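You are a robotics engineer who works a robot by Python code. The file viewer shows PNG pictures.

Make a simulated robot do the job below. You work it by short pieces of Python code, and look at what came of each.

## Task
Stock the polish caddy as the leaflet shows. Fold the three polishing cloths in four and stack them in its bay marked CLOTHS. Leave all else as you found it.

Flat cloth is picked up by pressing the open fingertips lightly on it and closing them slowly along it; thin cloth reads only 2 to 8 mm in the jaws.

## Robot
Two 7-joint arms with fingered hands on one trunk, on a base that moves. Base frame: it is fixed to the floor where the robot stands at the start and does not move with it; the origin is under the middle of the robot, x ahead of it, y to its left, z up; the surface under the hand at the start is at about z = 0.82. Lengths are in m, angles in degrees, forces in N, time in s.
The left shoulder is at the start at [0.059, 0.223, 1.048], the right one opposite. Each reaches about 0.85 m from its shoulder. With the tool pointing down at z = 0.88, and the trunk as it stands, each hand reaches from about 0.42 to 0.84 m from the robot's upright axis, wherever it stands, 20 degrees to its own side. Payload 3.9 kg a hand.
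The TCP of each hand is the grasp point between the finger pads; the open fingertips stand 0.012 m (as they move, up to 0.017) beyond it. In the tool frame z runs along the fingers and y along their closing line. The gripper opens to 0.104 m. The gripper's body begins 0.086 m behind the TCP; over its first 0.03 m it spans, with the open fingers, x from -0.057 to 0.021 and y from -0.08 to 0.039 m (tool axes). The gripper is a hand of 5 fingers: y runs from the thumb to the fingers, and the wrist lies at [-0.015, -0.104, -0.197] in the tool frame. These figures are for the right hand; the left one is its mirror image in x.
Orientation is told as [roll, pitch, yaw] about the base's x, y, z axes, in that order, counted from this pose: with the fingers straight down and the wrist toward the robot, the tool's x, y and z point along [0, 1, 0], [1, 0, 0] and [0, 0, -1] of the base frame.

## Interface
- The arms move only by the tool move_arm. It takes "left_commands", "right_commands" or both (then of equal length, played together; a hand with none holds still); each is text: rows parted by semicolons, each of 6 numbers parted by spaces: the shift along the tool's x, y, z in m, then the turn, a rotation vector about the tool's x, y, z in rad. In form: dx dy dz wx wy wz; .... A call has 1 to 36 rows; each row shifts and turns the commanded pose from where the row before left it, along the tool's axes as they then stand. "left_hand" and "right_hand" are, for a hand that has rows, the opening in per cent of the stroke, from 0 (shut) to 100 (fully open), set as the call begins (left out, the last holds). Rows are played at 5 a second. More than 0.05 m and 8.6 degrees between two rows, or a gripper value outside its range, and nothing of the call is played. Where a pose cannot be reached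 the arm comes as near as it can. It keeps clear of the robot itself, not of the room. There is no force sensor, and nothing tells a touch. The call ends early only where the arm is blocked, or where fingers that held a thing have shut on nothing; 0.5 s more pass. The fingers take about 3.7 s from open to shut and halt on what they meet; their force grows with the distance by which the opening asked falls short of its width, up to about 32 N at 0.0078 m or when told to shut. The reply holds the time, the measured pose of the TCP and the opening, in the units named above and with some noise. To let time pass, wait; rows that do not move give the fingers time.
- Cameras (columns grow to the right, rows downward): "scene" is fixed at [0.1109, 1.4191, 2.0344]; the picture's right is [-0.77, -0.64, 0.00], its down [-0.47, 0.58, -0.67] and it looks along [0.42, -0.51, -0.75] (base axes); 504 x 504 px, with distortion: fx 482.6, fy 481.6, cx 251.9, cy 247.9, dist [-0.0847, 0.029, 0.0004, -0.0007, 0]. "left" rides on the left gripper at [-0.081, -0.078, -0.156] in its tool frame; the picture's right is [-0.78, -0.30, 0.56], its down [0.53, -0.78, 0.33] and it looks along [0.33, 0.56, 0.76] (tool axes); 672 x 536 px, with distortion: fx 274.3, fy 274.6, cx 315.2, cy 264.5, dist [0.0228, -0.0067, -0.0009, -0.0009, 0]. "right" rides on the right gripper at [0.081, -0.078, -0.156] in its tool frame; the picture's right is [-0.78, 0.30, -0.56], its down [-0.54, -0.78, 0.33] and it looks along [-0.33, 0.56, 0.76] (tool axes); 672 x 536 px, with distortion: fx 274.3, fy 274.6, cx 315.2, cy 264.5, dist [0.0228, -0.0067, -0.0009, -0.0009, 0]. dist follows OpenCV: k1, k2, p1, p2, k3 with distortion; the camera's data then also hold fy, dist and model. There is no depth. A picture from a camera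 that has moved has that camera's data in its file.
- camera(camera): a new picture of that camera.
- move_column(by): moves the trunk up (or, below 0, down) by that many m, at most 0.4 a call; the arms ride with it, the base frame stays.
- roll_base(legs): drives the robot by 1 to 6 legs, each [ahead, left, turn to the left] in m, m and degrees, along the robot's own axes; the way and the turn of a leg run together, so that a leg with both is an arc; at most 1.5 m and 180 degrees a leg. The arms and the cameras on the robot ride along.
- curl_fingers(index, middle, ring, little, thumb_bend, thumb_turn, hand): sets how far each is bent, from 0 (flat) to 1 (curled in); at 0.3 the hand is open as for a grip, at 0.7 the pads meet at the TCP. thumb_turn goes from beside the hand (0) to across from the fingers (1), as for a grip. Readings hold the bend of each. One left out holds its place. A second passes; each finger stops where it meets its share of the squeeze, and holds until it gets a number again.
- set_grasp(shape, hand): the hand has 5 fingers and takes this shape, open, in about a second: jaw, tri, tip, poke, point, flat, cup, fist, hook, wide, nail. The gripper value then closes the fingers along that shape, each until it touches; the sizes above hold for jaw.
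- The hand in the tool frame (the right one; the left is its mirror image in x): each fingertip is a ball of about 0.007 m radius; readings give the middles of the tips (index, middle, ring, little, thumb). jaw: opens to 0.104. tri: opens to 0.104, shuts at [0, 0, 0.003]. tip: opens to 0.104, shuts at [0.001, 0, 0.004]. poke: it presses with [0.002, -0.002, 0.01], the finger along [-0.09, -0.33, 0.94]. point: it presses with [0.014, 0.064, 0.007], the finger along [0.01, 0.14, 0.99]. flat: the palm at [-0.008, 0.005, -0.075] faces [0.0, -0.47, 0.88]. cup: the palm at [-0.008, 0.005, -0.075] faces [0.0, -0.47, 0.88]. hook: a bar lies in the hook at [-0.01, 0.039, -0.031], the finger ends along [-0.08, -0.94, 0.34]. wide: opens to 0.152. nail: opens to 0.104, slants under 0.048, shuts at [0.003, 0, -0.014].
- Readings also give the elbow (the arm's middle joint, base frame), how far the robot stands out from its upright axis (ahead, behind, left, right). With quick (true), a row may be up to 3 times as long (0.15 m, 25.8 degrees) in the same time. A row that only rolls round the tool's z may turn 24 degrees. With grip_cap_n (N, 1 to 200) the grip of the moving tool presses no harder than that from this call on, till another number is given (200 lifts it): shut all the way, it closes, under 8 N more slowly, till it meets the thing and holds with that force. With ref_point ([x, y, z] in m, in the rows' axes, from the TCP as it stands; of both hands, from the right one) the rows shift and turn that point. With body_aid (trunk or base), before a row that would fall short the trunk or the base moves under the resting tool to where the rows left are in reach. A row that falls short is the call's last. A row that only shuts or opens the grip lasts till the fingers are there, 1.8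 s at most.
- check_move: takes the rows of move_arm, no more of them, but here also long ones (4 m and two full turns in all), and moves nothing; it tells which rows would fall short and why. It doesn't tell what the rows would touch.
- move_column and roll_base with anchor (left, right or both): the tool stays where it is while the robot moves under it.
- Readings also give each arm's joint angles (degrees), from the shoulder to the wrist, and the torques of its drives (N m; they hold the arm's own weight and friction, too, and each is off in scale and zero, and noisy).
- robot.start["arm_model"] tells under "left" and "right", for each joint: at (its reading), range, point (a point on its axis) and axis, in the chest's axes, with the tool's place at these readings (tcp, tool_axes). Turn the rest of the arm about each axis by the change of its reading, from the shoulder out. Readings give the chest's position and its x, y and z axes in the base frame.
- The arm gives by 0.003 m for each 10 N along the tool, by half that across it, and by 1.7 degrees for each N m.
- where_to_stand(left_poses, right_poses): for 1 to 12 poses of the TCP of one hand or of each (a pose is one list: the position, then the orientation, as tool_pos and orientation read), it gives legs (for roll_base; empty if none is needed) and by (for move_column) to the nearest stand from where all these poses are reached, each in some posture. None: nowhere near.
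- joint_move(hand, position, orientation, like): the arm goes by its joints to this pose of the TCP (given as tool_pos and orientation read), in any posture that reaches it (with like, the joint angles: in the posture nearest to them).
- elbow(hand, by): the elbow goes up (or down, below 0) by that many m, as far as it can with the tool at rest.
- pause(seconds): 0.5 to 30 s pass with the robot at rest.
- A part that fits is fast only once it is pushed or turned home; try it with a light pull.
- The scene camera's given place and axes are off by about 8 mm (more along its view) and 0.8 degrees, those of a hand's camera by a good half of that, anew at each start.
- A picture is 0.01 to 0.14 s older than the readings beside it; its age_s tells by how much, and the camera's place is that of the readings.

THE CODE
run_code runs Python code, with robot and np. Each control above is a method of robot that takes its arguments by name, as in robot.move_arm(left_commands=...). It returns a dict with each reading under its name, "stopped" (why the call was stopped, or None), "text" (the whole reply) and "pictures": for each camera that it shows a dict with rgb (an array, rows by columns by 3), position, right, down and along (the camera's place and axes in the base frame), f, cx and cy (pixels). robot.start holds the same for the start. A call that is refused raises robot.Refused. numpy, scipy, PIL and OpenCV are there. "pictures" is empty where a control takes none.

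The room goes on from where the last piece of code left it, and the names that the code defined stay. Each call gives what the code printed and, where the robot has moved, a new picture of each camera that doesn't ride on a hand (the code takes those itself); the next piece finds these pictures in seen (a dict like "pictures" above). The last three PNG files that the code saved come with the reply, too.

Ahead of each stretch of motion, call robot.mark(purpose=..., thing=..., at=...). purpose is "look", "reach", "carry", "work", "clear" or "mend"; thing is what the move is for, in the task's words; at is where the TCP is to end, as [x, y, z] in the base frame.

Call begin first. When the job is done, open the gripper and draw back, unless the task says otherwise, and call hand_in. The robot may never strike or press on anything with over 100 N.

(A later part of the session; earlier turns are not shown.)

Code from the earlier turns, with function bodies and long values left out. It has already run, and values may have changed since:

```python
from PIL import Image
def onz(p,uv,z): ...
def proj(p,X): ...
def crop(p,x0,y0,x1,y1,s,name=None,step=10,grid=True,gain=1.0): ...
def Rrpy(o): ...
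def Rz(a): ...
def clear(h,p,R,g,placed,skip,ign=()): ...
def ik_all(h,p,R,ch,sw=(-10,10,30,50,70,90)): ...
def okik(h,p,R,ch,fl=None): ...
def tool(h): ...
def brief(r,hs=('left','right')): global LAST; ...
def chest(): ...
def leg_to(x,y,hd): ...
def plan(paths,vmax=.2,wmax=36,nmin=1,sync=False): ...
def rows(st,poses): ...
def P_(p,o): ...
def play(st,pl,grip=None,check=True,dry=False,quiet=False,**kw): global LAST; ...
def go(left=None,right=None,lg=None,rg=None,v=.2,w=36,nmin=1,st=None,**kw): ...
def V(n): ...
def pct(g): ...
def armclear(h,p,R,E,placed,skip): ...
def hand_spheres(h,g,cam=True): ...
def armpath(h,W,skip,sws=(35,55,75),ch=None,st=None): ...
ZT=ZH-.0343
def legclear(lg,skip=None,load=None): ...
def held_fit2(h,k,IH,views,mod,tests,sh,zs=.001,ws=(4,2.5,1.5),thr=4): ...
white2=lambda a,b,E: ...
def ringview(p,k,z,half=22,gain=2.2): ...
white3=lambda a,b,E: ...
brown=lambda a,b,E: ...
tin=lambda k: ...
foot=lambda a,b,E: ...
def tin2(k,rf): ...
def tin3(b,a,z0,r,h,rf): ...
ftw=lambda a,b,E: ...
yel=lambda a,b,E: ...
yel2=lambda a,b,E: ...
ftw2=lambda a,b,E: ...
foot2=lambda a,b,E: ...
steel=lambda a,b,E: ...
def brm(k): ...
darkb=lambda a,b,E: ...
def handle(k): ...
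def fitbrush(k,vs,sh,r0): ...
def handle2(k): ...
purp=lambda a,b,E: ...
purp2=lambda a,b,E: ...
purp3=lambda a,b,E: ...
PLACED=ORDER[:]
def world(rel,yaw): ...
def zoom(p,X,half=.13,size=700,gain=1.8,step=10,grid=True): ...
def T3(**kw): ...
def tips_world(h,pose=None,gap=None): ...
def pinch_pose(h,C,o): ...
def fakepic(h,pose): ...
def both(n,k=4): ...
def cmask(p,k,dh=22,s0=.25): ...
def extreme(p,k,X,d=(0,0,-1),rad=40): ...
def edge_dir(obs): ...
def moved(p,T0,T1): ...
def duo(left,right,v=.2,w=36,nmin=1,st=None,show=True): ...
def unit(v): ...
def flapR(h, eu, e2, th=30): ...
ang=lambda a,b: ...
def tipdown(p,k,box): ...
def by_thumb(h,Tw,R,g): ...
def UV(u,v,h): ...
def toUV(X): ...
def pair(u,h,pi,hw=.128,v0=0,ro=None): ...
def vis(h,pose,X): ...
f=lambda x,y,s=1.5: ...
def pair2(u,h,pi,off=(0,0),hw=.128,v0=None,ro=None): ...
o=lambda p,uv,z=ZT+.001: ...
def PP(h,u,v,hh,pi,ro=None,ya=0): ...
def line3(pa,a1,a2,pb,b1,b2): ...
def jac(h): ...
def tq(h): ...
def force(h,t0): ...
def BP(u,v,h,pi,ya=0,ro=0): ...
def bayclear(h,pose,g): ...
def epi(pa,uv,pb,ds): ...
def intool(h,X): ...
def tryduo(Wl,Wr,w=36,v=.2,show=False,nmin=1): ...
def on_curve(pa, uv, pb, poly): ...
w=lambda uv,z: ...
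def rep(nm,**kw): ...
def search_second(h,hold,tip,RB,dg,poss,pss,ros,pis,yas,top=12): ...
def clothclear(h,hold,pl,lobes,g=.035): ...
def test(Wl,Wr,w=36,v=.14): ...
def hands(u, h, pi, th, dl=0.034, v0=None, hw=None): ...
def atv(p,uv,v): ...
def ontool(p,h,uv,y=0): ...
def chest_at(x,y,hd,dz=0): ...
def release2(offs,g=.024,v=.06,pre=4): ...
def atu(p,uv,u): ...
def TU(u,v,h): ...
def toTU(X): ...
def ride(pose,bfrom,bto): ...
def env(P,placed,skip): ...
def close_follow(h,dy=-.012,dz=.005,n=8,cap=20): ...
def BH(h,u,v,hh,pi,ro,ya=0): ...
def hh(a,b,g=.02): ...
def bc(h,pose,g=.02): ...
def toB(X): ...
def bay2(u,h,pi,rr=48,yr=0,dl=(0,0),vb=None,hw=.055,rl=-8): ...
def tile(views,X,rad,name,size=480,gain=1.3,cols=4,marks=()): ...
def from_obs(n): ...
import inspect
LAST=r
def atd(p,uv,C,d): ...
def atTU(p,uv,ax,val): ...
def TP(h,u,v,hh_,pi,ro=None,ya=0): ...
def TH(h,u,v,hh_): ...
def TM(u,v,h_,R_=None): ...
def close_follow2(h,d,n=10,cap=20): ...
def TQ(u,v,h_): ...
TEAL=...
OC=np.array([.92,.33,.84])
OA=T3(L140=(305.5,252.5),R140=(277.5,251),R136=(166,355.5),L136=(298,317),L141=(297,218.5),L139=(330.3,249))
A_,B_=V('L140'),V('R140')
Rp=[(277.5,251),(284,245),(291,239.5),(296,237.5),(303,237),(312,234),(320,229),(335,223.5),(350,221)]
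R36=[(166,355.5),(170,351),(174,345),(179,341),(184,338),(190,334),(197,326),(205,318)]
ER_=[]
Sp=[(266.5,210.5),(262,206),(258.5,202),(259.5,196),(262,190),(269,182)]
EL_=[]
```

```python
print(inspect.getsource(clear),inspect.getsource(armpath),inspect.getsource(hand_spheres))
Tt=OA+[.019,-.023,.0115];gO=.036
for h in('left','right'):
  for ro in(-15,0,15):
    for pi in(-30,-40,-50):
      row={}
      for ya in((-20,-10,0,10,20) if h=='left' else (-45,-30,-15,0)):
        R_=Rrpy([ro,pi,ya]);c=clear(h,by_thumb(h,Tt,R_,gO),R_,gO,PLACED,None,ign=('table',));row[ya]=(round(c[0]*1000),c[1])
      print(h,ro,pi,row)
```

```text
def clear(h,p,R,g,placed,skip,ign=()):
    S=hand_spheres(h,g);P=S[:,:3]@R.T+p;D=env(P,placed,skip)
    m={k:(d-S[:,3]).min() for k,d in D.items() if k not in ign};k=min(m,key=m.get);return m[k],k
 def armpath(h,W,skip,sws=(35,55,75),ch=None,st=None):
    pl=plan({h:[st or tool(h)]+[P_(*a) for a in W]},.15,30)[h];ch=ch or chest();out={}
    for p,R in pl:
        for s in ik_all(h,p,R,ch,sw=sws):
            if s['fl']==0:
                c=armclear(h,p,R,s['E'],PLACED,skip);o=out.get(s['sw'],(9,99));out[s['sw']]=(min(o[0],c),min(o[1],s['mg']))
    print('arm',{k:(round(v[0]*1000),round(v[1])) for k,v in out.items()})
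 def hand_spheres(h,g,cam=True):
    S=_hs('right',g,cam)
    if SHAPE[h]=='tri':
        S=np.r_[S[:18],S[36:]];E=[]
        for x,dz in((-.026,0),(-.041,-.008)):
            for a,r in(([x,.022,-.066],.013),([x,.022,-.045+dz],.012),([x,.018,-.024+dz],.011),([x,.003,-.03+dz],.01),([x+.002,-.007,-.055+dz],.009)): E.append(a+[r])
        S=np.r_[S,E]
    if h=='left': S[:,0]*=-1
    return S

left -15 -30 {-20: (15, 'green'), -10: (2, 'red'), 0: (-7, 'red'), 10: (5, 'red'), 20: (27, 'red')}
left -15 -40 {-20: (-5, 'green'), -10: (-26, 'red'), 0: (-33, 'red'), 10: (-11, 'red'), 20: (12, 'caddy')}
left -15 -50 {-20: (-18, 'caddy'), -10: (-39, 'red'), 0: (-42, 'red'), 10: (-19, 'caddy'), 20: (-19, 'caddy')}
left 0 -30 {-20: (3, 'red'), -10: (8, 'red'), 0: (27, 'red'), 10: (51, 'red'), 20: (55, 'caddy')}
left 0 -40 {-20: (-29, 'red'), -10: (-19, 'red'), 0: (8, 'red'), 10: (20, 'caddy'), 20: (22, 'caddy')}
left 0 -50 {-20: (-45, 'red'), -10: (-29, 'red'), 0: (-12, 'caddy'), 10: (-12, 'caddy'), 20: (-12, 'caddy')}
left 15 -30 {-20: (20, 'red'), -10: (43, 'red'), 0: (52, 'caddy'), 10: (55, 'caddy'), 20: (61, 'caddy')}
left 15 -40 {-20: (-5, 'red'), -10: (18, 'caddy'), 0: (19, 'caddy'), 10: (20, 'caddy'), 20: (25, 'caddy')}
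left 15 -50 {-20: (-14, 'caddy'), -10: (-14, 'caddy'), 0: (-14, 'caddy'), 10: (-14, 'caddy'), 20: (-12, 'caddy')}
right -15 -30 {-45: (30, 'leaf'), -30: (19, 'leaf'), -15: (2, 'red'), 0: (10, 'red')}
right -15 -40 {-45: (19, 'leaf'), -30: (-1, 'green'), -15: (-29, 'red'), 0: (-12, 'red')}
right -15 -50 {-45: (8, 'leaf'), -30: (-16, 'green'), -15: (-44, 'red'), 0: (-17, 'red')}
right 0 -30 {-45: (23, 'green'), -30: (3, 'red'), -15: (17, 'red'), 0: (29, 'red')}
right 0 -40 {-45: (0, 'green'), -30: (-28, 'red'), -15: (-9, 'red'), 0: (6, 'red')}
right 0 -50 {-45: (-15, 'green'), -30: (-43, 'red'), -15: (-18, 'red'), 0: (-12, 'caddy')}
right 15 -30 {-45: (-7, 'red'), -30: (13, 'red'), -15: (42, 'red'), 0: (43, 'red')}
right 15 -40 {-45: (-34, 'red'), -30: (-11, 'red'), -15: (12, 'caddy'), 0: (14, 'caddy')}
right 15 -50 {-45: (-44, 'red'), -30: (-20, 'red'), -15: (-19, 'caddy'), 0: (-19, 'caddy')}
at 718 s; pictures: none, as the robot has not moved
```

```python
B4=np.array([.135,.20,-5.]);c4=chest_at(*B4);gO=.04
RP=Rrpy([2,-35,2])
def TO(d,R_=None): R_=RP if R_ is None else R_;return by_thumb('left',OA+np.array(d),R_,gO),R_
for d in[(-.05,-.03,.04),(-.02,-.029,.01),(.018,-.019,.011)]:
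    q=TO(d);print(d,round(okik('left',*q,c4,0)),clear('left',*q,gO,PLACED,None,ign=('table',)),clear('left',*q,gO,PLACED,None)[0].round(3),vis('left',q,OA))
def rel(b,u,v,h_,o_): return Rz(b[2])@np.array([u,v,0])+[b[0],b[1],ZT+h_],Rrpy([o_[0],o_[1],o_[2]+b[2]])
for pr in[(.46,-.17,.32,[75,-5,-10]),(.52,-.08,.28,[65,-5,-10]),(.55,-.05,.25,[55,-8,-5])]:
    q=rel(B4,*pr);print(pr,round(okik('right',*q,c4,0)),vis('right',q,OA),round(np.linalg.norm(fakepic('right',q)['position']-OA),2),hh(TO((.018,-.019,.011)),q))
print(round(okik('left',*rel(B4,.6,.11,.46,[0,-5,-10]),c4,0)),round(okik('left',*rel(B4,.63,.115,.46,[0,-5,27]),c4,0)),round(okik('right',*rel(B4,.68,.055,.287,[70,0,-53]),c4,0)))
lg=leg_to(*B4);legclear(lg)
```

```text
(-0.05, -0.03, 0.04) 30 (np.float64(0.03756507801446837), 'red') 0.03 ([336, 351], 'hand')
(-0.02, -0.029, 0.01) 30 (np.float64(0.027614085801137347), 'caddy') 0.0 ([309, 356], 'hand')
(0.018, -0.019, 0.011) 30 (np.float64(0.024190113815305128), 'red') 0.001 ([314, 399], 'hand')
(0.46, -0.17, 0.32, [75, -5, -10]) 17 ([264, 353], 'ok') 0.79 376
(0.52, -0.08, 0.28, [65, -5, -10]) 25 ([235, 348], 'ok') 0.68 271
(0.55, -0.05, 0.25, [55, -8, -5]) 30 ([206, 330], 'ok') 0.62 227
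30 16 24
leg [0.198, -0.2483, -0.1] clear (np.float64(0.061500496293390924), 'tbr', np.float64(0.0))
at 718 s; pictures: none, as the robot has not moved
```

```python
SOl=TO((-.045,-.03,.028))
robot.mark(purpose='reach',thing='corner of the orange polishing cloth',at=SOl[0].round(3).tolist())
brief(robot.roll_base(legs=[lg]))
bN=np.array(LAST['robot x, y, heading'])
Wl=[((.74,.31,.985),[0,-25,0]),((.785,.395,.925),[2,-33,2]),SOl];Wr=[rel(bN,.55,-.07,.25,[55,-8,-5])]
x=tryduo(Wl,Wr,v=.14,show=True)
print([round(clear('left',*q,gO,PLACED,None)[0]*1000) for q in x[1]['left']]);armpath('left',Wl+[TO((-.02,-.029,.01)),TO((.018,-.019,.011))],None,sws=(35,55,75,95))
```

```text
t 721.0 stopped: None base [0.1348, 0.2009, -4.8] chest [0.1185, 0.2001, 1.178]
  left [0.6473 0.1567 0.9933] [ -5.9 -17.8  -5.1] gap 0.0258 q [82.5, 24.0, -85.0, 113.0, 27.6, -86.3, 88.9] el [0.488, 0.508, 1.127]
  right [0.6371 0.0317 0.9876] [ 23.8 -17.9  14.7] gap 0.0246 q [52.6, 52.4, -49.7, 112.3, 61.7, -45.9, 36.8] el [0.288, -0.288, 1.052]
dist [133, 150, 171, 192, 215, 237, 260, 283, 306, 329, 351, 371, 389, 404, 410]
clear 46 rows 15
{'left': [30, 30, 30, 30, 30, 30, 30, 30, 30, 30, 30, 30, 30, 30, 30], 'right': [30, 30, 30, 30, 30, 30, 30, 30, 30, 30, 30, 30, 30, 30, 30]}
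ok rows 15 dist 0.133 0.41
[131, 122, 112, 107, 106, 107, 108, 108, 103, 96, 86, 66, 47, 28, 18]
arm {35: (-27, 19), 55: (-54, 21), 75: (-39, 27), 95: (-8, 31)}
at 721 s; pictures: scene
```

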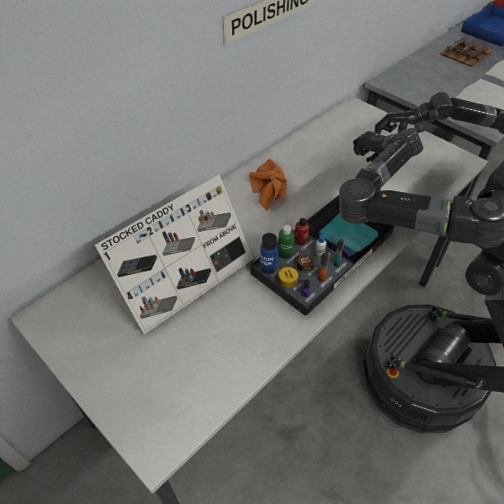

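```python
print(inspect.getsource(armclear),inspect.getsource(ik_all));print(LAST['trunk travel left (down, up)'])
ch=chest()
def armsc(h,q,ch_,sws=(35,55,75,95)):
    return {s['sw']:(round(armclear(h,q[0],q[1],s['E'],PLACED,None)*1000),round(s['mg'])) for s in ik_all(h,*q,ch_,sw=sws) if s['fl']==0}
for o_ in([2,-35,2],[2,-25,2],[10,-28,5],[15,-28,10],[10,-20,5],[20,-25,0],[0,-28,15]):
    R_=Rrpy(o_);print(o_,[armsc('left',TO(d,R_),ch) for d in[(-.025,-.029,.01),(.018,-.019,.011)]])
```

```text
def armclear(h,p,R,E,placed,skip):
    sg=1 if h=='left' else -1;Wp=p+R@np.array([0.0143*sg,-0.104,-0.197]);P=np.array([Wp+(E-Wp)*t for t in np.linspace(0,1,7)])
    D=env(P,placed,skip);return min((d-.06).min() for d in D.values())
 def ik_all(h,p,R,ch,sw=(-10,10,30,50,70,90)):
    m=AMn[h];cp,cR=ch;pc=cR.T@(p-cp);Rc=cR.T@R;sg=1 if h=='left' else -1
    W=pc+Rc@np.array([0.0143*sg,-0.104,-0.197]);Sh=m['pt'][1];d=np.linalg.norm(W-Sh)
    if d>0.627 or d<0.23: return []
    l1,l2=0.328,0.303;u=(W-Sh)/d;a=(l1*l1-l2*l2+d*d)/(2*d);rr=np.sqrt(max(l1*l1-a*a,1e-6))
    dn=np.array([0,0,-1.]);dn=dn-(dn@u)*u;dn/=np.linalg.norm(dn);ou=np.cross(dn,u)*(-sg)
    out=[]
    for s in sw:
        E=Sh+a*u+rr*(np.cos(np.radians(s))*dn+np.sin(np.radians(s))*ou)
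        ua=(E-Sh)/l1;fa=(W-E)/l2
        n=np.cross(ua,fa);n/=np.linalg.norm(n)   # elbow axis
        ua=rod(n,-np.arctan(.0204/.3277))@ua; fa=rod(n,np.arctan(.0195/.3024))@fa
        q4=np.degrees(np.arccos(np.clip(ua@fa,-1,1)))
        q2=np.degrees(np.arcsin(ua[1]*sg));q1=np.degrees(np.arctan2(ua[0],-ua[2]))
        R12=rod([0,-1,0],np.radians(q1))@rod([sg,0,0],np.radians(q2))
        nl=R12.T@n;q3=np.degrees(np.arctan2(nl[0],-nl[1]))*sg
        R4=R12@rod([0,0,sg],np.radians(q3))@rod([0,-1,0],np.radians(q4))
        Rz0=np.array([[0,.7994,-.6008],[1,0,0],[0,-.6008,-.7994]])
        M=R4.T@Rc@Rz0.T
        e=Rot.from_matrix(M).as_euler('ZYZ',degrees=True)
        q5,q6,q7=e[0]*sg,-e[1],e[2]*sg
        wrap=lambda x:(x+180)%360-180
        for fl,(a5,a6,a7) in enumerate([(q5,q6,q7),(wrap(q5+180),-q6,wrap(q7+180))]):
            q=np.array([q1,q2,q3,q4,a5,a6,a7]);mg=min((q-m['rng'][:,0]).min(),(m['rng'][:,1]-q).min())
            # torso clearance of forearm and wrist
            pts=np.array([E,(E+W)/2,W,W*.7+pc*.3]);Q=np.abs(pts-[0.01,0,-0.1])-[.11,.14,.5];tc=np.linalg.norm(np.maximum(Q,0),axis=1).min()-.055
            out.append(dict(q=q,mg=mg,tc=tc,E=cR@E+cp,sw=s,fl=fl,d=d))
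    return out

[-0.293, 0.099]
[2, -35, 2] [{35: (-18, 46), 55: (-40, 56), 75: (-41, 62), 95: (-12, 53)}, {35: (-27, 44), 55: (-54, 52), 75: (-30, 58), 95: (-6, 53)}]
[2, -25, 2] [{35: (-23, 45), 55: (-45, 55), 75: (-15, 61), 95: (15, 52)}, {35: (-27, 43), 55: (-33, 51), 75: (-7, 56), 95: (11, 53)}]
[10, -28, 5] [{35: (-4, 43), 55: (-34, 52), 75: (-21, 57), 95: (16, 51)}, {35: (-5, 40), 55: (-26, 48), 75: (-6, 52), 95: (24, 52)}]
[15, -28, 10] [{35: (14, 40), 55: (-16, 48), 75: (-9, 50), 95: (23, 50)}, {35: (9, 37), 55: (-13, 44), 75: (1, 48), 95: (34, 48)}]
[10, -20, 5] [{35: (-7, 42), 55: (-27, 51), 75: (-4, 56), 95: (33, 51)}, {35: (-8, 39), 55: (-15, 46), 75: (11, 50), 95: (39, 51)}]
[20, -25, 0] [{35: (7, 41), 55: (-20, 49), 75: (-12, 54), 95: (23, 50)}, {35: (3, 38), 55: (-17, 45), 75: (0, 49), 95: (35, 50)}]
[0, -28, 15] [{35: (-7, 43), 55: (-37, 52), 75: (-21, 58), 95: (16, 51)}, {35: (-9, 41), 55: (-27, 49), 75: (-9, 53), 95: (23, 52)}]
at 721 s; pictures: none, as the robot has not moved
```

```python
print(LAST['stands out'])
res=[]
for bx,by in((.13,.12),(.125,.05),(.12,0),(.12,-.04)):
  for dz in(0,.08):
    c_=chest_at(bx,by,-5,dz)
    for o_ in([2,-35,2],[5,-30,5],[8,-26,3],[12,-32,5]):
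        R_=Rrpy(o_);a=[armsc('left',TO(d,R_),c_,sws=(35,55,75,95)) for d in[(-.03,-.029,.01),(.018,-.019,.011)]]
        if all(len(k)==4 for k in a): print((bx,by,dz),o_,[min(k[s][0] for k in a) for s in(35,55,75,95)],'mg',min(k[s][1] for k in a for s in(55,75)),'d',round(ik_all('left',*TO((.018,-.019,.011),R_),c_)[0]['d'],3))
```

```text
[0.57, 0.37, 0.4, 0.55]
(0.13, 0.12, 0) [2, -35, 2] [5, -17, -27, -10] mg 58 d 0.563
(0.13, 0.12, 0) [5, -30, 5] [17, -5, -10, 10] mg 56 d 0.565
(0.13, 0.12, 0) [8, -26, 3] [20, -5, -6, 22] mg 55 d 0.57
(0.13, 0.12, 0) [12, -32, 5] [15, 8, -6, 16] mg 54 d 0.564
(0.13, 0.12, 0.08) [2, -35, 2] [13, 2, 0, 11] mg 42 d 0.599
(0.13, 0.12, 0.08) [5, -30, 5] [31, 17, 18, 32] mg 42 d 0.6
(0.13, 0.12, 0.08) [8, -26, 3] [36, 25, 28, 41] mg 40 d 0.603
(0.13, 0.12, 0.08) [12, -32, 5] [34, 31, 29, 34] mg 41 d 0.6
(0.125, 0.05, 0) [2, -35, 2] [13, 11, 1, 7] mg 51 d 0.582
(0.125, 0.05, 0) [5, -30, 5] [26, 24, 15, 25] mg 50 d 0.583
(0.125, 0.05, 0) [8, -26, 3] [34, 28, 23, 35] mg 48 d 0.587
(0.125, 0.05, 0) [12, -32, 5] [20, 34, 27, 34] mg 52 d 0.579
(0.125, 0.05, 0.08) [2, -35, 2] [13, 13, 13, 13] mg 8 d 0.618
(0.125, 0.05, 0.08) [5, -30, 5] [39, 39, 39, 39] mg 30 d 0.616
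(0.125, 0.05, 0.08) [8, -26, 3] [48, 48, 48, 48] mg 28 d 0.619
(0.125, 0.05, 0.08) [12, -32, 5] [34, 34, 34, 34] mg 32 d 0.613
(0.12, 0, 0) [2, -35, 2] [13, 13, 13, 13] mg 40 d 0.602
(0.12, 0, 0) [5, -30, 5] [34, 39, 36, 39] mg 41 d 0.601
(0.12, 0, 0) [8, -26, 3] [43, 47, 43, 47] mg 38 d 0.605
(0.12, 0, 0) [12, -32, 5] [27, 34, 34, 34] mg 44 d 0.595
(0.12, -0.04, 0) [2, -35, 2] [13, 13, 13, 13] mg 17 d 0.617
(0.12, -0.04, 0) [5, -30, 5] [39, 39, 39, 39] mg 31 d 0.615
(0.12, -0.04, 0) [8, -26, 3] [48, 48, 48, 48] mg 28 d 0.618
(0.12, -0.04, 0) [12, -32, 5] [33, 34, 34, 34] mg 37 d 0.607
at 721 s; pictures: none, as the robot has not moved
```

```python
B4=np.array([.122,.02,-5.]);RP=Rrpy([6,-30,4]);SOl=TO((-.045,-.03,.028))
lg=leg_to(*B4)
robot.mark(purpose='reach',thing='corner of the orange polishing cloth',at=SOl[0].round(3).tolist())
if legclear(lg)>.03: brief(robot.roll_base(legs=[lg]))
bN=np.array(LAST['robot x, y, heading'])
Wl=[((.72,.22,1.0),[0,-23,0]),((.785,.385,.925),[5,-28,3]),SOl];Wr=[rel(bN,.58,-.03,.24,[55,-8,-5])]
x=tryduo(Wl,Wr,v=.16,show=True);print(vis('right',Wr[0],OA))
print([round(clear('left',*q,gO,PLACED,None)[0]*1000) for q in x[1]['left']]);armpath('left',Wl+[TO((-.02,-.029,.01)),TO((.018,-.019,.011))],None,sws=(35,55,75,95))
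print(robot.check_move(left_commands=rows(tool('left'),plan({'left':[tool('left')]+[P_(*a) for a in Wl]+[TO((-.02,-.029,.01)),TO((.018,-.019,.011))]},.16,36,1)['left']))['text'])
```

```text
leg [0.0027, -0.1813, -0.2] clear (np.float64(0.09921618697230924), 'tbr', np.float64(0.0))
t 723.1 stopped: None base [0.126, 0.0189, -5.0] chest [0.1054, 0.0174, 1.178]
  left [ 0.6342 -0.0281  0.9932] [ -5.8 -17.8  -5.4] gap 0.0258 q [82.5, 23.9, -85.0, 113.0, 27.6, -86.2, 88.9] el [0.476, 0.325, 1.127]
  right [ 0.6235 -0.1533  0.9872] [ 23.9 -17.9  14.3] gap 0.0246 q [52.6, 52.4, -49.7, 112.3, 61.8, -45.9, 36.7] el [0.273, -0.471, 1.052]
dist [135, 155, 179, 203, 228, 252, 276, 301, 325, 350, 374, 399, 423, 446, 469, 490, 508, 520, 526]
clear 48 rows 19
{'left': [30, 29, 28, 28, 27, 28, 28, 30, 30, 30, 30, 30, 30, 30, 30, 30, 30, 30, 30], 'right': [30, 30, 30, 30, 30, 30, 30, 30, 30, 30, 30, 30, 30, 30, 30, 30, 30, 30, 30]}
ok rows 19 dist 0.135 0.526
([135, 338], 'ok')
[153, 154, 155, 156, 157, 157, 143, 129, 121, 119, 116, 110, 103, 96, 89, 75, 50, 29, 18]
arm {35: (35, 19), 55: (36, 21), 75: (28, 27), 95: (36, 27)}
every row is in reach
left fingertips at the last pose, as now bent (base frame): [[0.9, 0.415, 0.853], [0.898, 0.433, 0.854], [0.845, 0.439, 0.893], [0.839, 0.45, 0.9], [0.864, 0.422, 0.834]]
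at 723 s; pictures: scene
```

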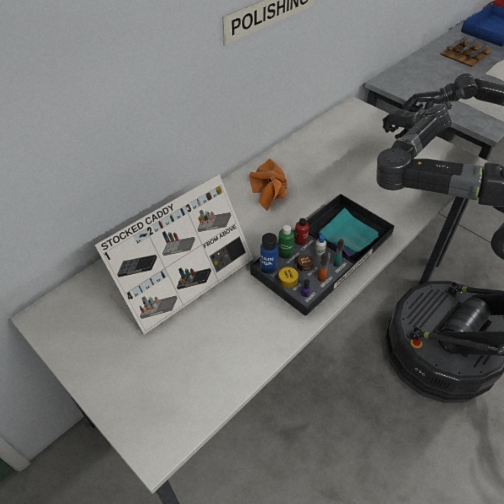

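```python
play(*x,{'left':pct(gO),'right':pct(.03)})
L,R,S=both(144,3)
crop(L,250,220,480,420,7,'a.png',gain=1.4);tile(['R144','S144'],OA+[.02,-.02,.01],.09,'b.png',size=700,cols=2,marks=[OA,tips_world('left')[2]])
print(proj(L,OA),[proj(L,X).round(0).tolist() for X in ER_],LAST['left_fingertips'])
```

```text
t 728.0 stopped: None base [0.1259, 0.019, -5.0] chest [0.106, 0.0209, 1.178]
  left [0.8193 0.4123 0.8644] [  5.9 -29.9   3.9] gap 0.0396 q [65.3, 57.2, -84.1, 74.5, 1.5, -30.3, 85.2] el [0.361, 0.486, 1.091]
  right [ 0.7022 -0.0597  1.0624] [54.8 -8.2 -9.9] gap 0.0295 q [55.2, 31.1, -42.8, 101.0, 49.3, -50.3, 71.2] el [0.347, -0.384, 1.016]
  NOTE ["left joints allow a turn about the tool's z of: [90.0, -130.0]", "right joints allow a turn about the tool's z of: [150.0, -30.0]"]
[329.0305 339.9842] [[330.0, 329.0], [337.0, 315.0], [345.0, 301.0], [345.0, 293.0], [360.0, 282.0], [371.0, 264.0], [387.0, 240.0]] [[-0.0082, 0.0279, 0.0041], [0.0088, 0.0276, 0.0036], [0.0252, -0.0067, -0.0553], [0.0372, -0.0076, -0.0622], [0.0, -0.028, 0.0024]]
at 728 s; pictures: scene, a.png, b.png
```

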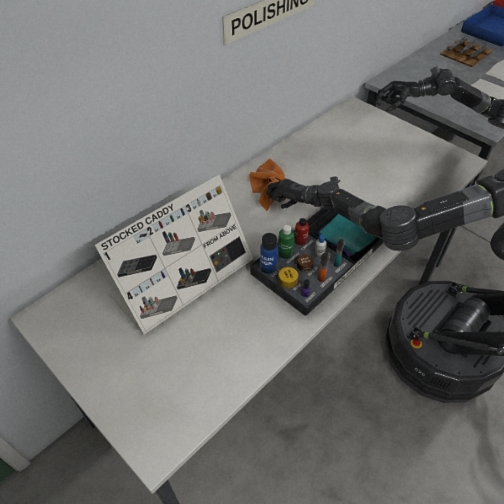

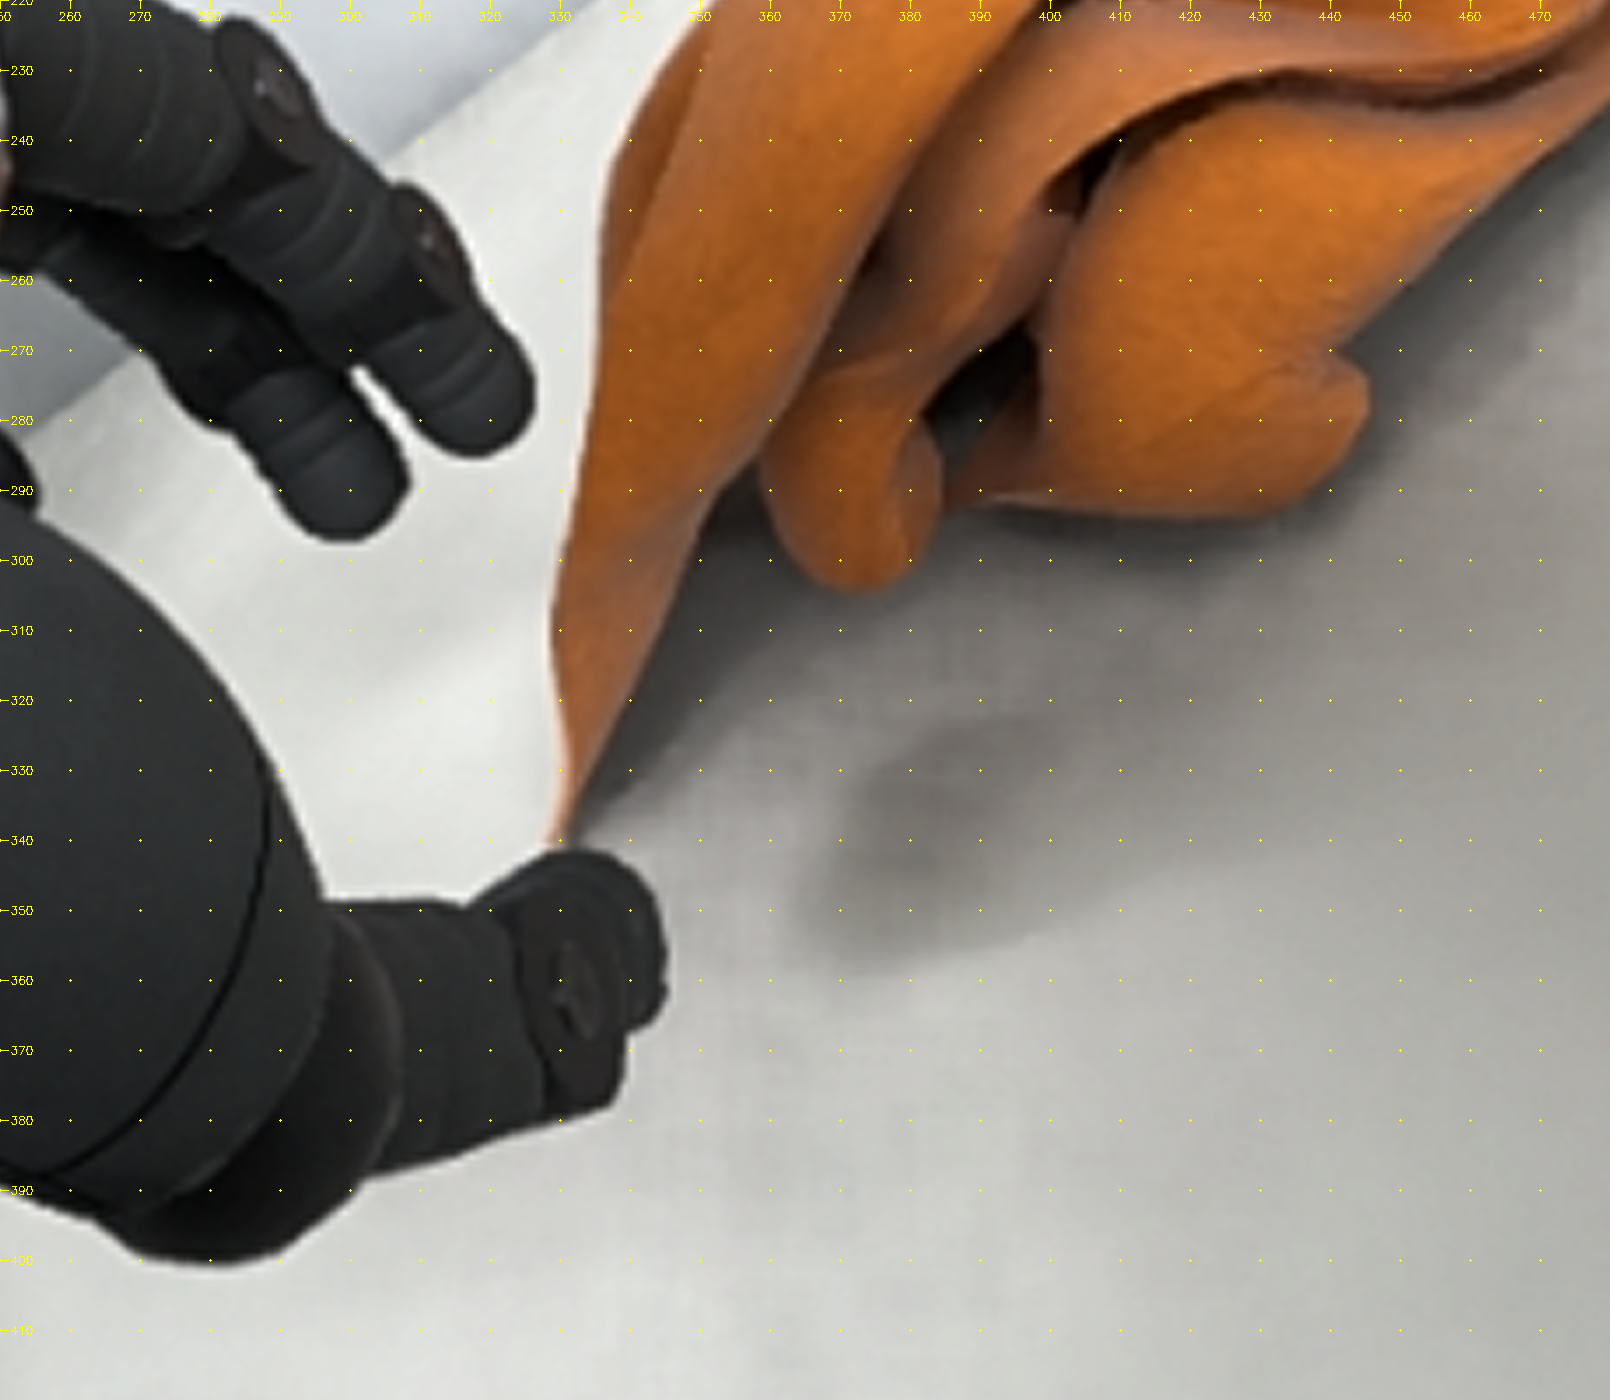

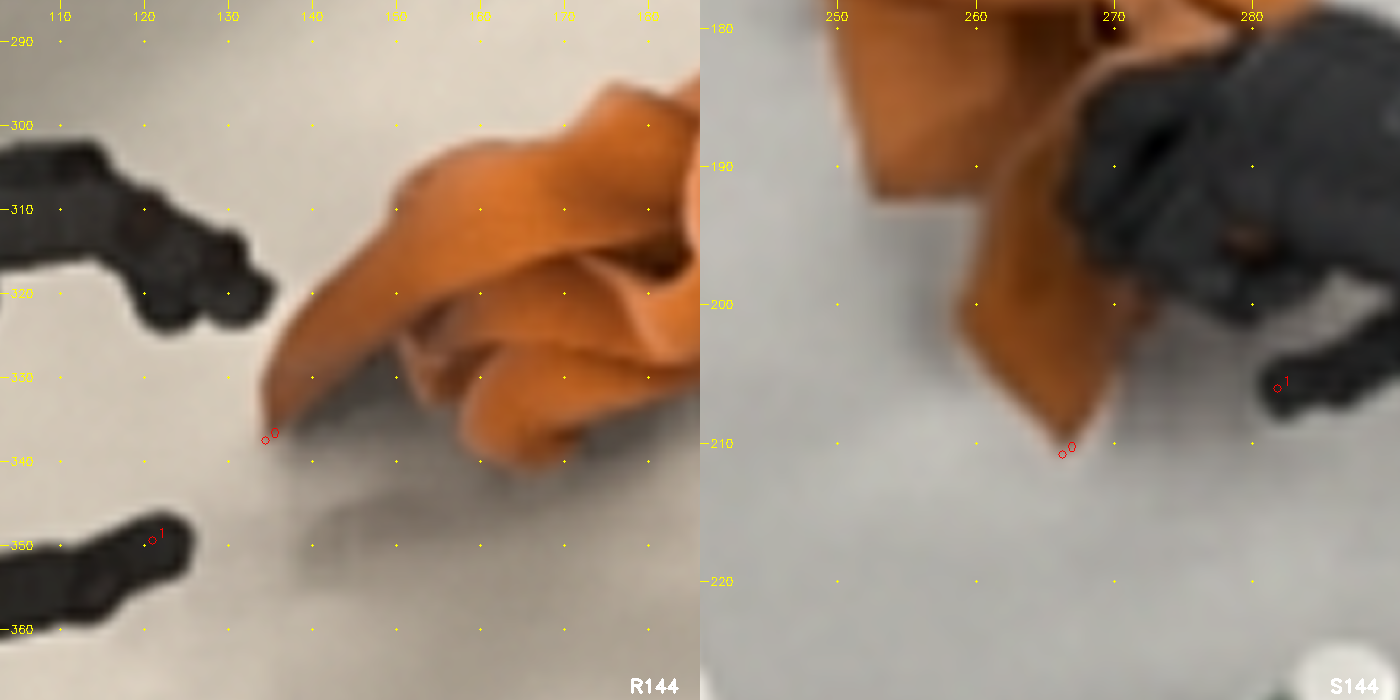

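```python
Rp=[(134.5,337.5),(140,333),(145,327.5),(150,323),(157,319),(165,316),(172,315)]
for uv in[(336,328),(342,315),(348,301),(353,290),(360,282),(368,266)]:
    X,e=on_curve(L,uv,R,Rp);Y,e2_=on_curve(L,uv,V('R136'),R36);print(uv,(X-OA).round(3),round(e,1),(Y-OA).round(3),round(e2_,1))
lp=OA;rep('knob',L144=(372,292),L140=(326,224),R140=(308,241),R142=(361,185));rep('knob left',L144=(359,286),R140=(303,239))
print('knob bottom',(onz(L,np.array([372,304.5]),OA[2]+.002)-OA).round(3),(onz(L,np.array([361,296]),OA[2]+.005)-OA).round(3))
print('thumb',(tips_world('left')[2]-OA).round(3))
```

```text
(336, 328) [ 0.136  0.091 -0.101] 0.0 [ 0.004 -0.011  0.004] 0.1
(342, 315) [ 0.001 -0.027  0.015] 0.0 [ 0.009 -0.021  0.008] 0.1
(348, 301) [ 0.001 -0.04   0.023] 0.0 [ 0.007 -0.036  0.018] 0.0
(353, 290) [-0.001 -0.051  0.03 ] 0.0 [ 0.004 -0.048  0.026] 0.1
(360, 282) [-0.013 -0.065  0.04 ] 0.0 [ 0.005 -0.057  0.028] 0.1
(368, 266) [ 0.04  -0.056  0.015] 0.0 [ 0.008 -0.068  0.034] 0.0
knob [0.8555 0.3906 0.8289] err 2.0 rel [ 0.015 -0.05   0.008] d 0.053
knob left [0.84   0.3876 0.8495] err 2.7 rel [-0.001 -0.053  0.029] d 0.061
knob bottom [ 0.01  -0.047  0.002] [ 0.023 -0.039  0.005]
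thumb [-0.044 -0.03   0.028]
at 728 s; pictures: none, as the robot has not moved
```

```python
gO=.045;RP=Rrpy([6,-35,4])
W=[TO(d) for d in[(-.02,-.0345,.0105),(-.005,-.035,.0085),(.006,-.034,.0085),(.013,-.029,.0115),(.018,-.023,.017)]]
pl=go(left=W,v=.035,dry=True);print([round(clear('left',*q,gO,PLACED,None,ign=('table',))[0]*1000) for q in pl['left']]);armpath('left',W,None,sws=(55,75,95))
robot.mark(purpose='reach',thing='corner of the orange polishing cloth',at=W[-1][0].round(3).tolist())
go(left=W,lg=pct(gO),v=.035)
L,R,S=both(145,3)
crop(L,230,220,460,420,7,'a.png',gain=1.5);tile(['R145','S145'],OA+[.02,-.02,.01],.08,'b.png',size=700,cols=2,marks=[OA,tips_world('left')[2]])
```

```text
in reach, rows 13
[49, 44, 39, 35, 31, 30, 31, 33, 34, 36, 40, 44, 46]
arm {55: (26, 49), 75: (26, 49), 95: (26, 49)}
t 730.9 stopped: None base [0.126, 0.019, -5.0] chest [0.1063, 0.0208, 1.178]
  left [0.8807 0.42   0.8567] [  5.9 -34.8   4.4] gap 0.0442 q [63.1, 45.4, -77.5, 52.7, -10.7, -20.2, 91.3] el [0.398, 0.4379, 1.063]
  NOTE ["left joints allow a turn about the tool's z of: [50.0, -90.0]"]
at 731 s; pictures: scene, a.png, b.png
```

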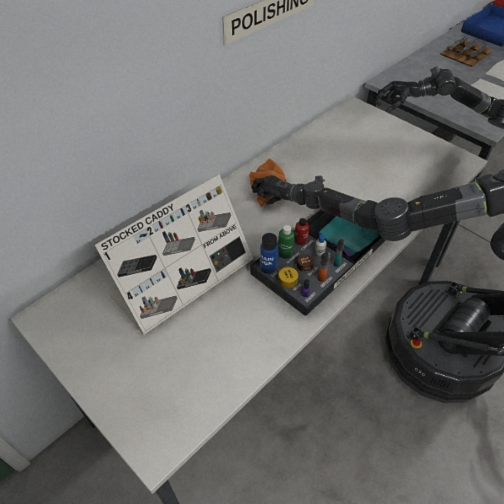

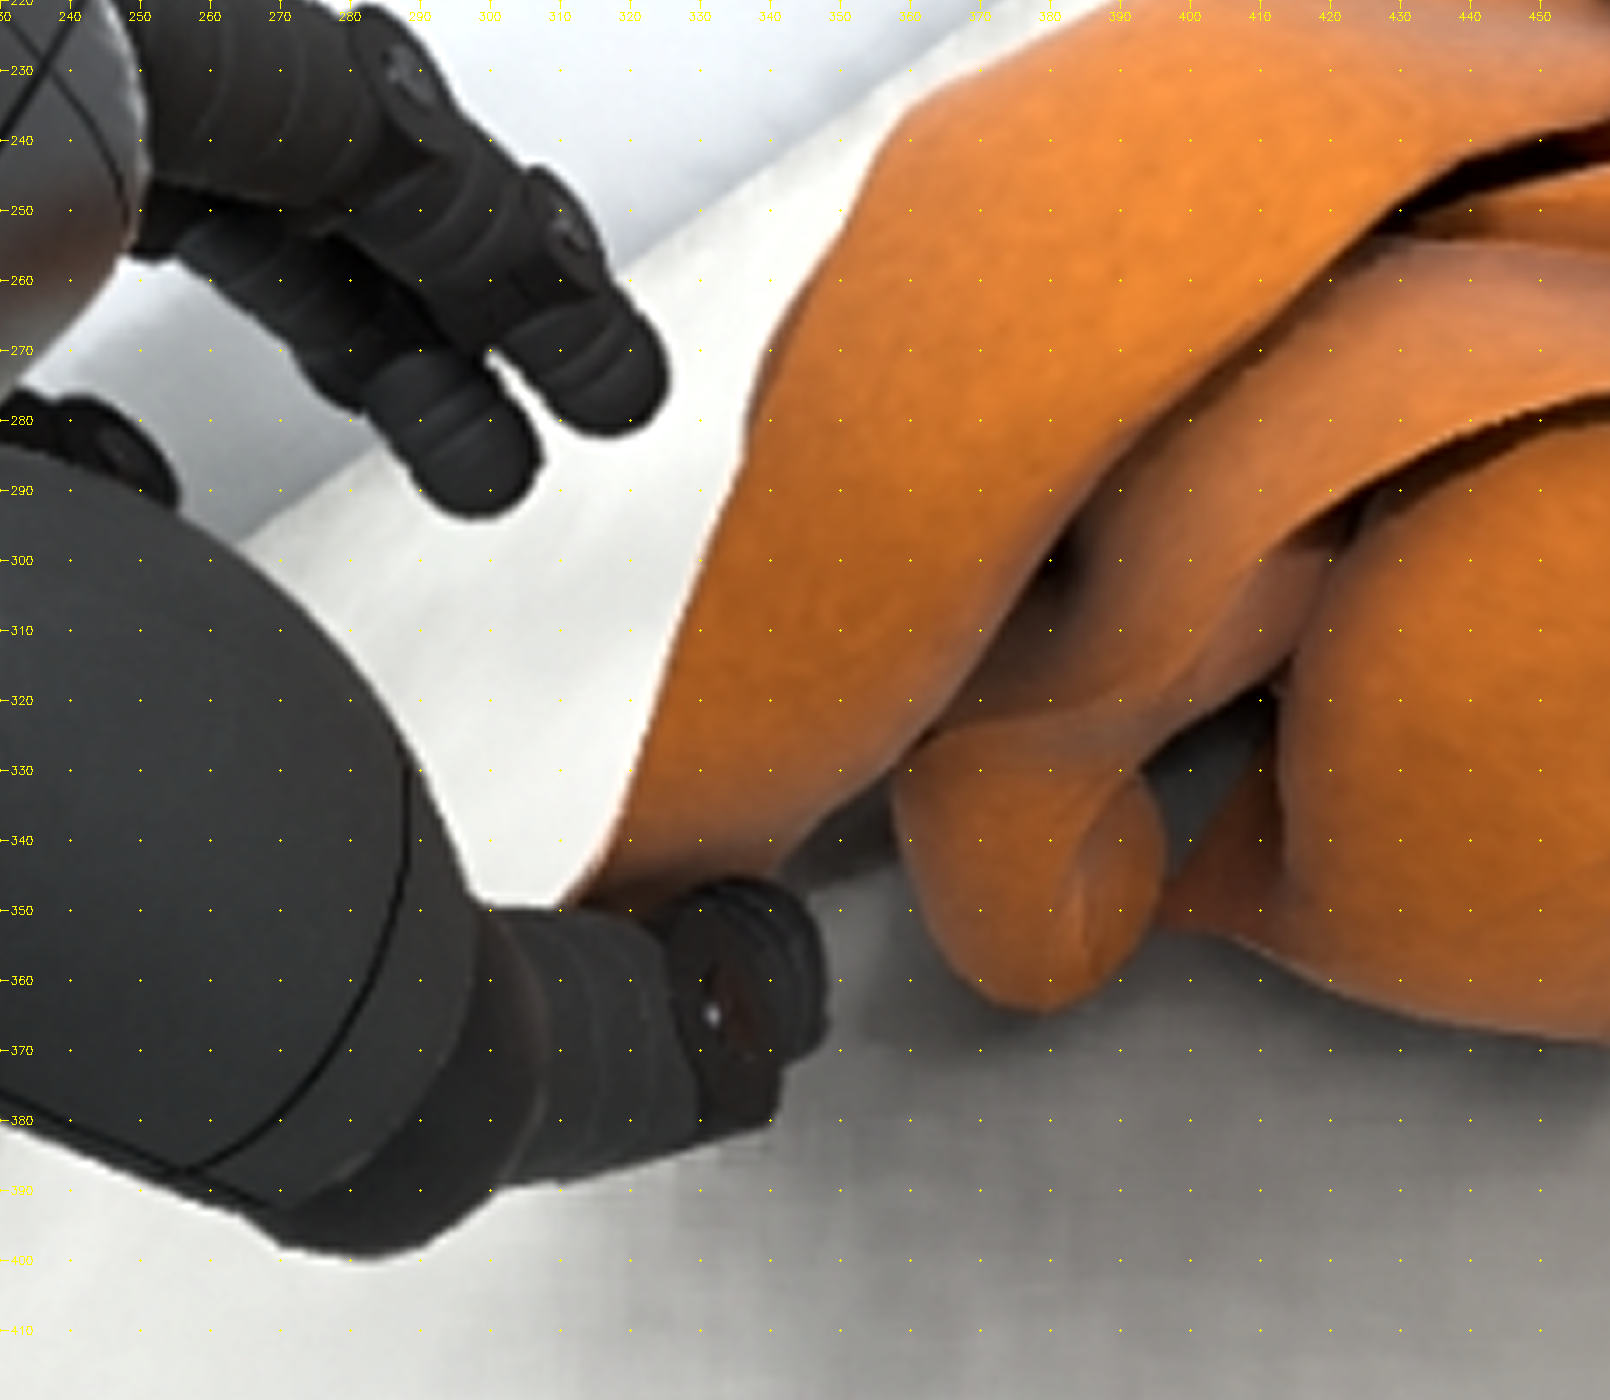

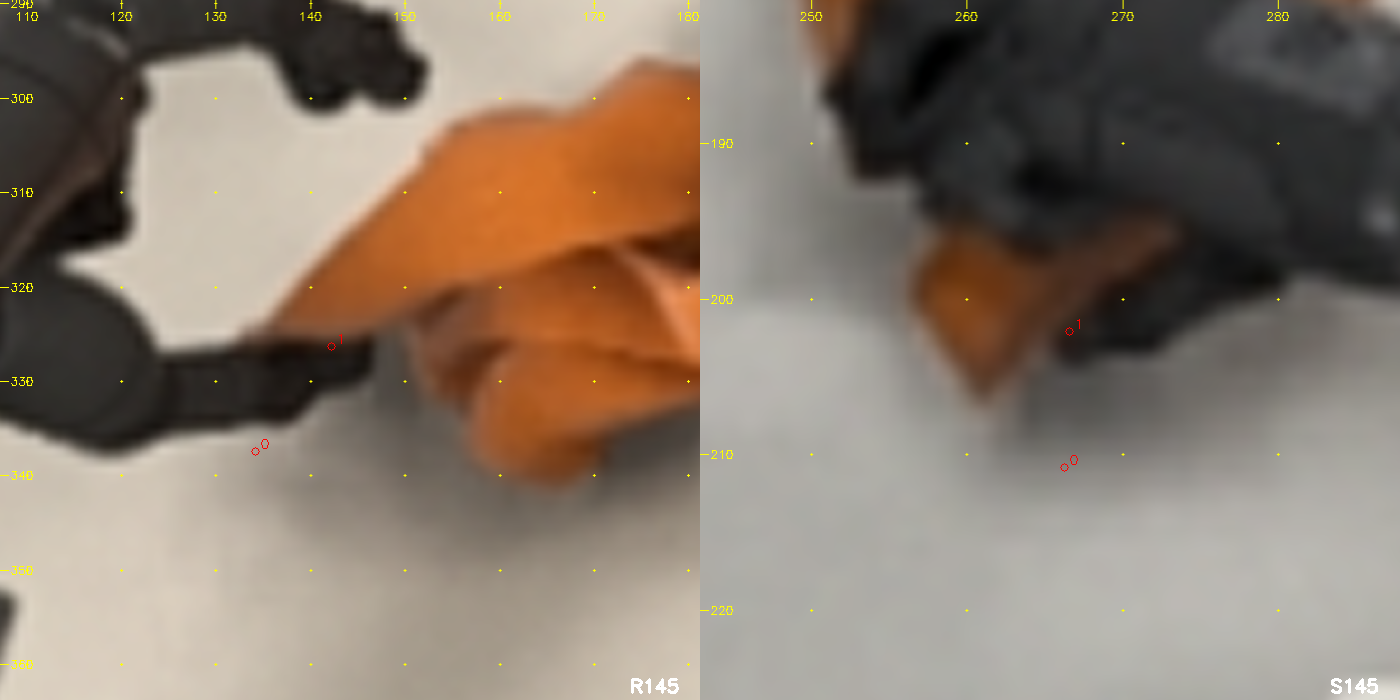

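```python
X=rep('tip',R145=(131.5,326),S145=(261.2,207.2));print(intool('left',X),proj(L,X))
Rp=[(131.5,326),(140,325.5),(146,324.7),(150,323),(157,320),(165,317),(172,315.5)]
for uv in[(340,344),(347,337),(358,329),(370,314),(385,291)]:
    X,e=on_curve(L,uv,R,Rp);print(uv,(X-OA).round(3),intool('left',X).round(3),round(e,1))
Sp=[(261.2,207.2),(264,203.5),(267,200.5),(270,198.5),(274,195.5)]
for uv in[(136,326),(141,325.5),(146,324.7),(150,323)]:
    X,e=on_curve2(R,uv,S,Sp) if 0 else on_curve(R,uv,S,Sp);print('RS',uv,(X-OA).round(3),intool('left',X).round(3),round(e,1),proj(L,X).round(0))
print('thumb',(tips_world('left')[2]-OA).round(3),LAST['left_fingertips'][4])
X=rep('bend',R145=(140,317),S145=(256.5,199));print(intool('left',X))
Image.fromarray(np.hstack([crop(R,120,300,170,345,18,None,gain=2,step=5),crop(S,250,185,285,216.5,25.7143,None,gain=2,step=5)[:810]])).save('a.png')
```

```text
tip [0.8576 0.4499 0.8358] err 0.6 rel [0.017 0.009 0.015] d 0.024
[ 0.0309 -0.029   0.0085] [297.8156 375.9111]
(340, 344) [ 0.014 -0.038  0.025] [-0.014 -0.029 -0.008] 0.1
(347, 337) [ 0.012 -0.046  0.028] [-0.022 -0.029 -0.013] 0.0
(358, 329) [ 0.023 -0.048  0.021] [-0.025 -0.024 -0.001] 0.0
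(370, 314) [ 0.02  -0.062  0.028] [-0.038 -0.024 -0.011] 0.0
(385, 291) [ 0.008 -0.083  0.043] [-0.056 -0.026 -0.033] 0.0
RS (136, 326) [-0.001 -0.043  0.042] [-0.016 -0.032 -0.03 ] 0.4 [323. 342.]
RS (141, 325.5) [ 0.004 -0.048  0.037] [-0.022 -0.031 -0.025] 0.1 [338. 337.]
RS (146, 324.7) [ 0.02  -0.03   0.016] [-0.008 -0.028  0.004] 0.0 [341. 349.]
RS (150, 323) [ 0.027 -0.034  0.014] [-0.013 -0.025  0.009] 1.1 [349. 341.]
thumb [ 0.017 -0.023  0.016] [-0.0001, -0.0308, 0.0032]
bend [0.883  0.4383 0.8444] err 2.6 rel [ 0.042 -0.003  0.024] d 0.049
[ 0.0167 -0.004   0.0139]
at 731 s; pictures: a.png
```

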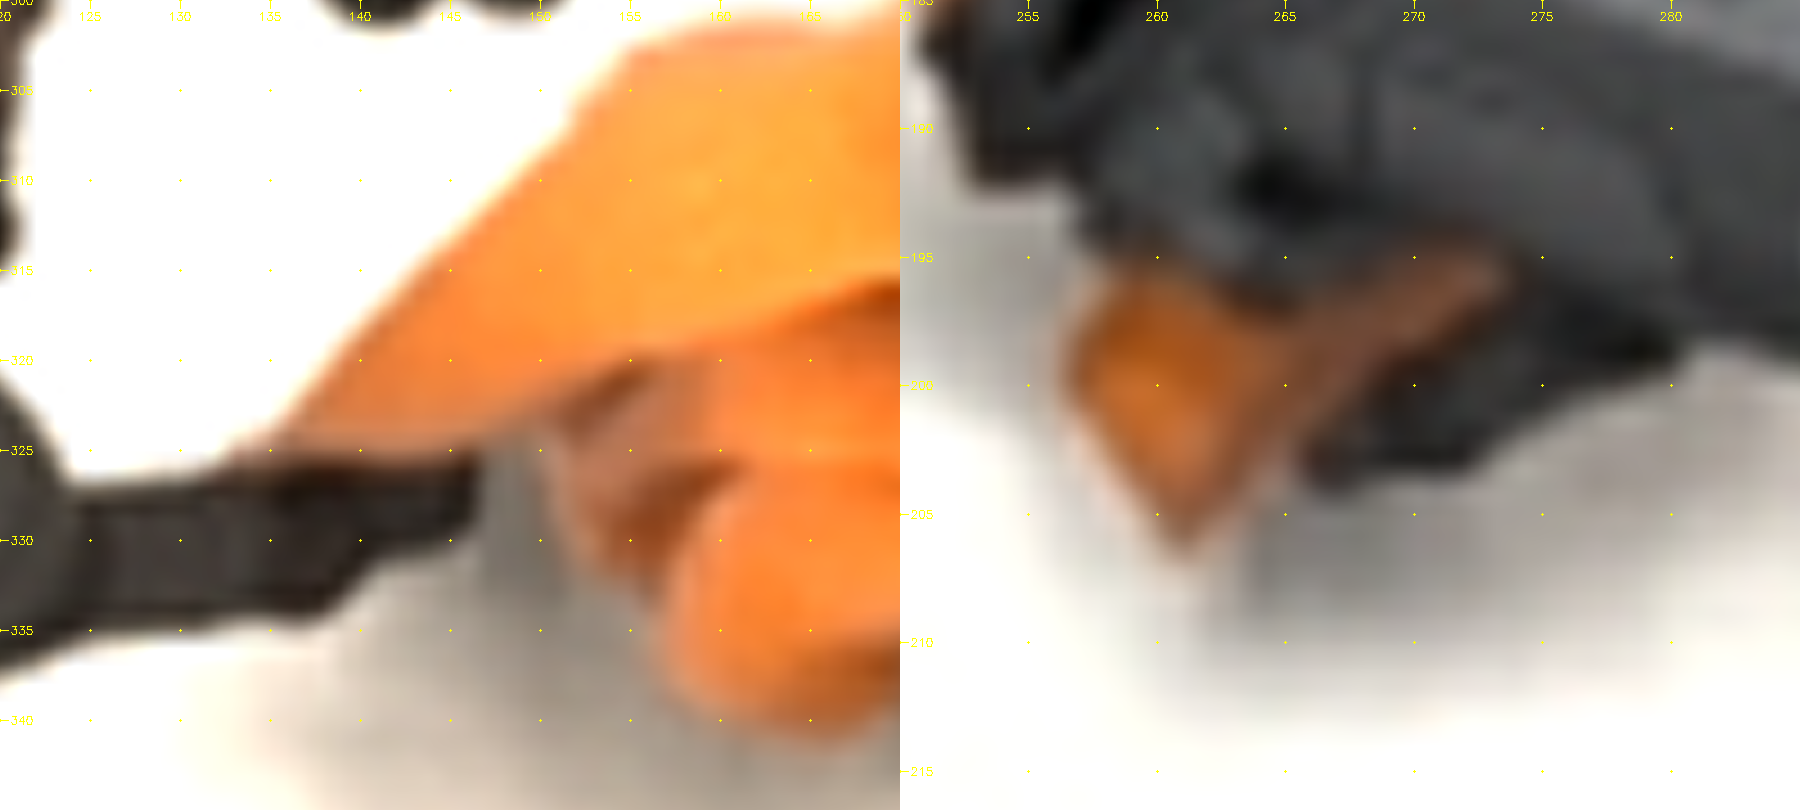

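```python
W=[TO(d) for d in[(.021,-.019,.011),(.024,-.012,.0115),(.025,-.009,.02)]]
robot.mark(purpose='reach',thing='corner of the orange polishing cloth',at=W[-1][0].round(3).tolist())
go(left=W,v=.03)
L,R,S=both(146,3)
crop(L,230,240,420,410,7,'a.png',gain=1.5)
Image.fromarray(np.hstack([crop(R,115,300,165,345,18,None,gain=1.7,step=5),crop(S,245,185,280,216.5,25.7143,None,gain=2,step=5)[:810]])).save('b.png')
```

```text
t 732.7 stopped: None base [0.1259, 0.019, -5.0] chest [0.1064, 0.0208, 1.178]
  left [0.8883 0.4322 0.8595] [  6.2 -35.2   3.7] gap 0.0442 q [63.6, 44.3, -76.6, 48.1, -11.8, -16.3, 91.3] el [0.402, 0.433, 1.063]
  NOTE ["left joints allow a turn about the tool's z of: [40.0, -80.0]"]
at 733 s; pictures: scene, a.png, b.png
```

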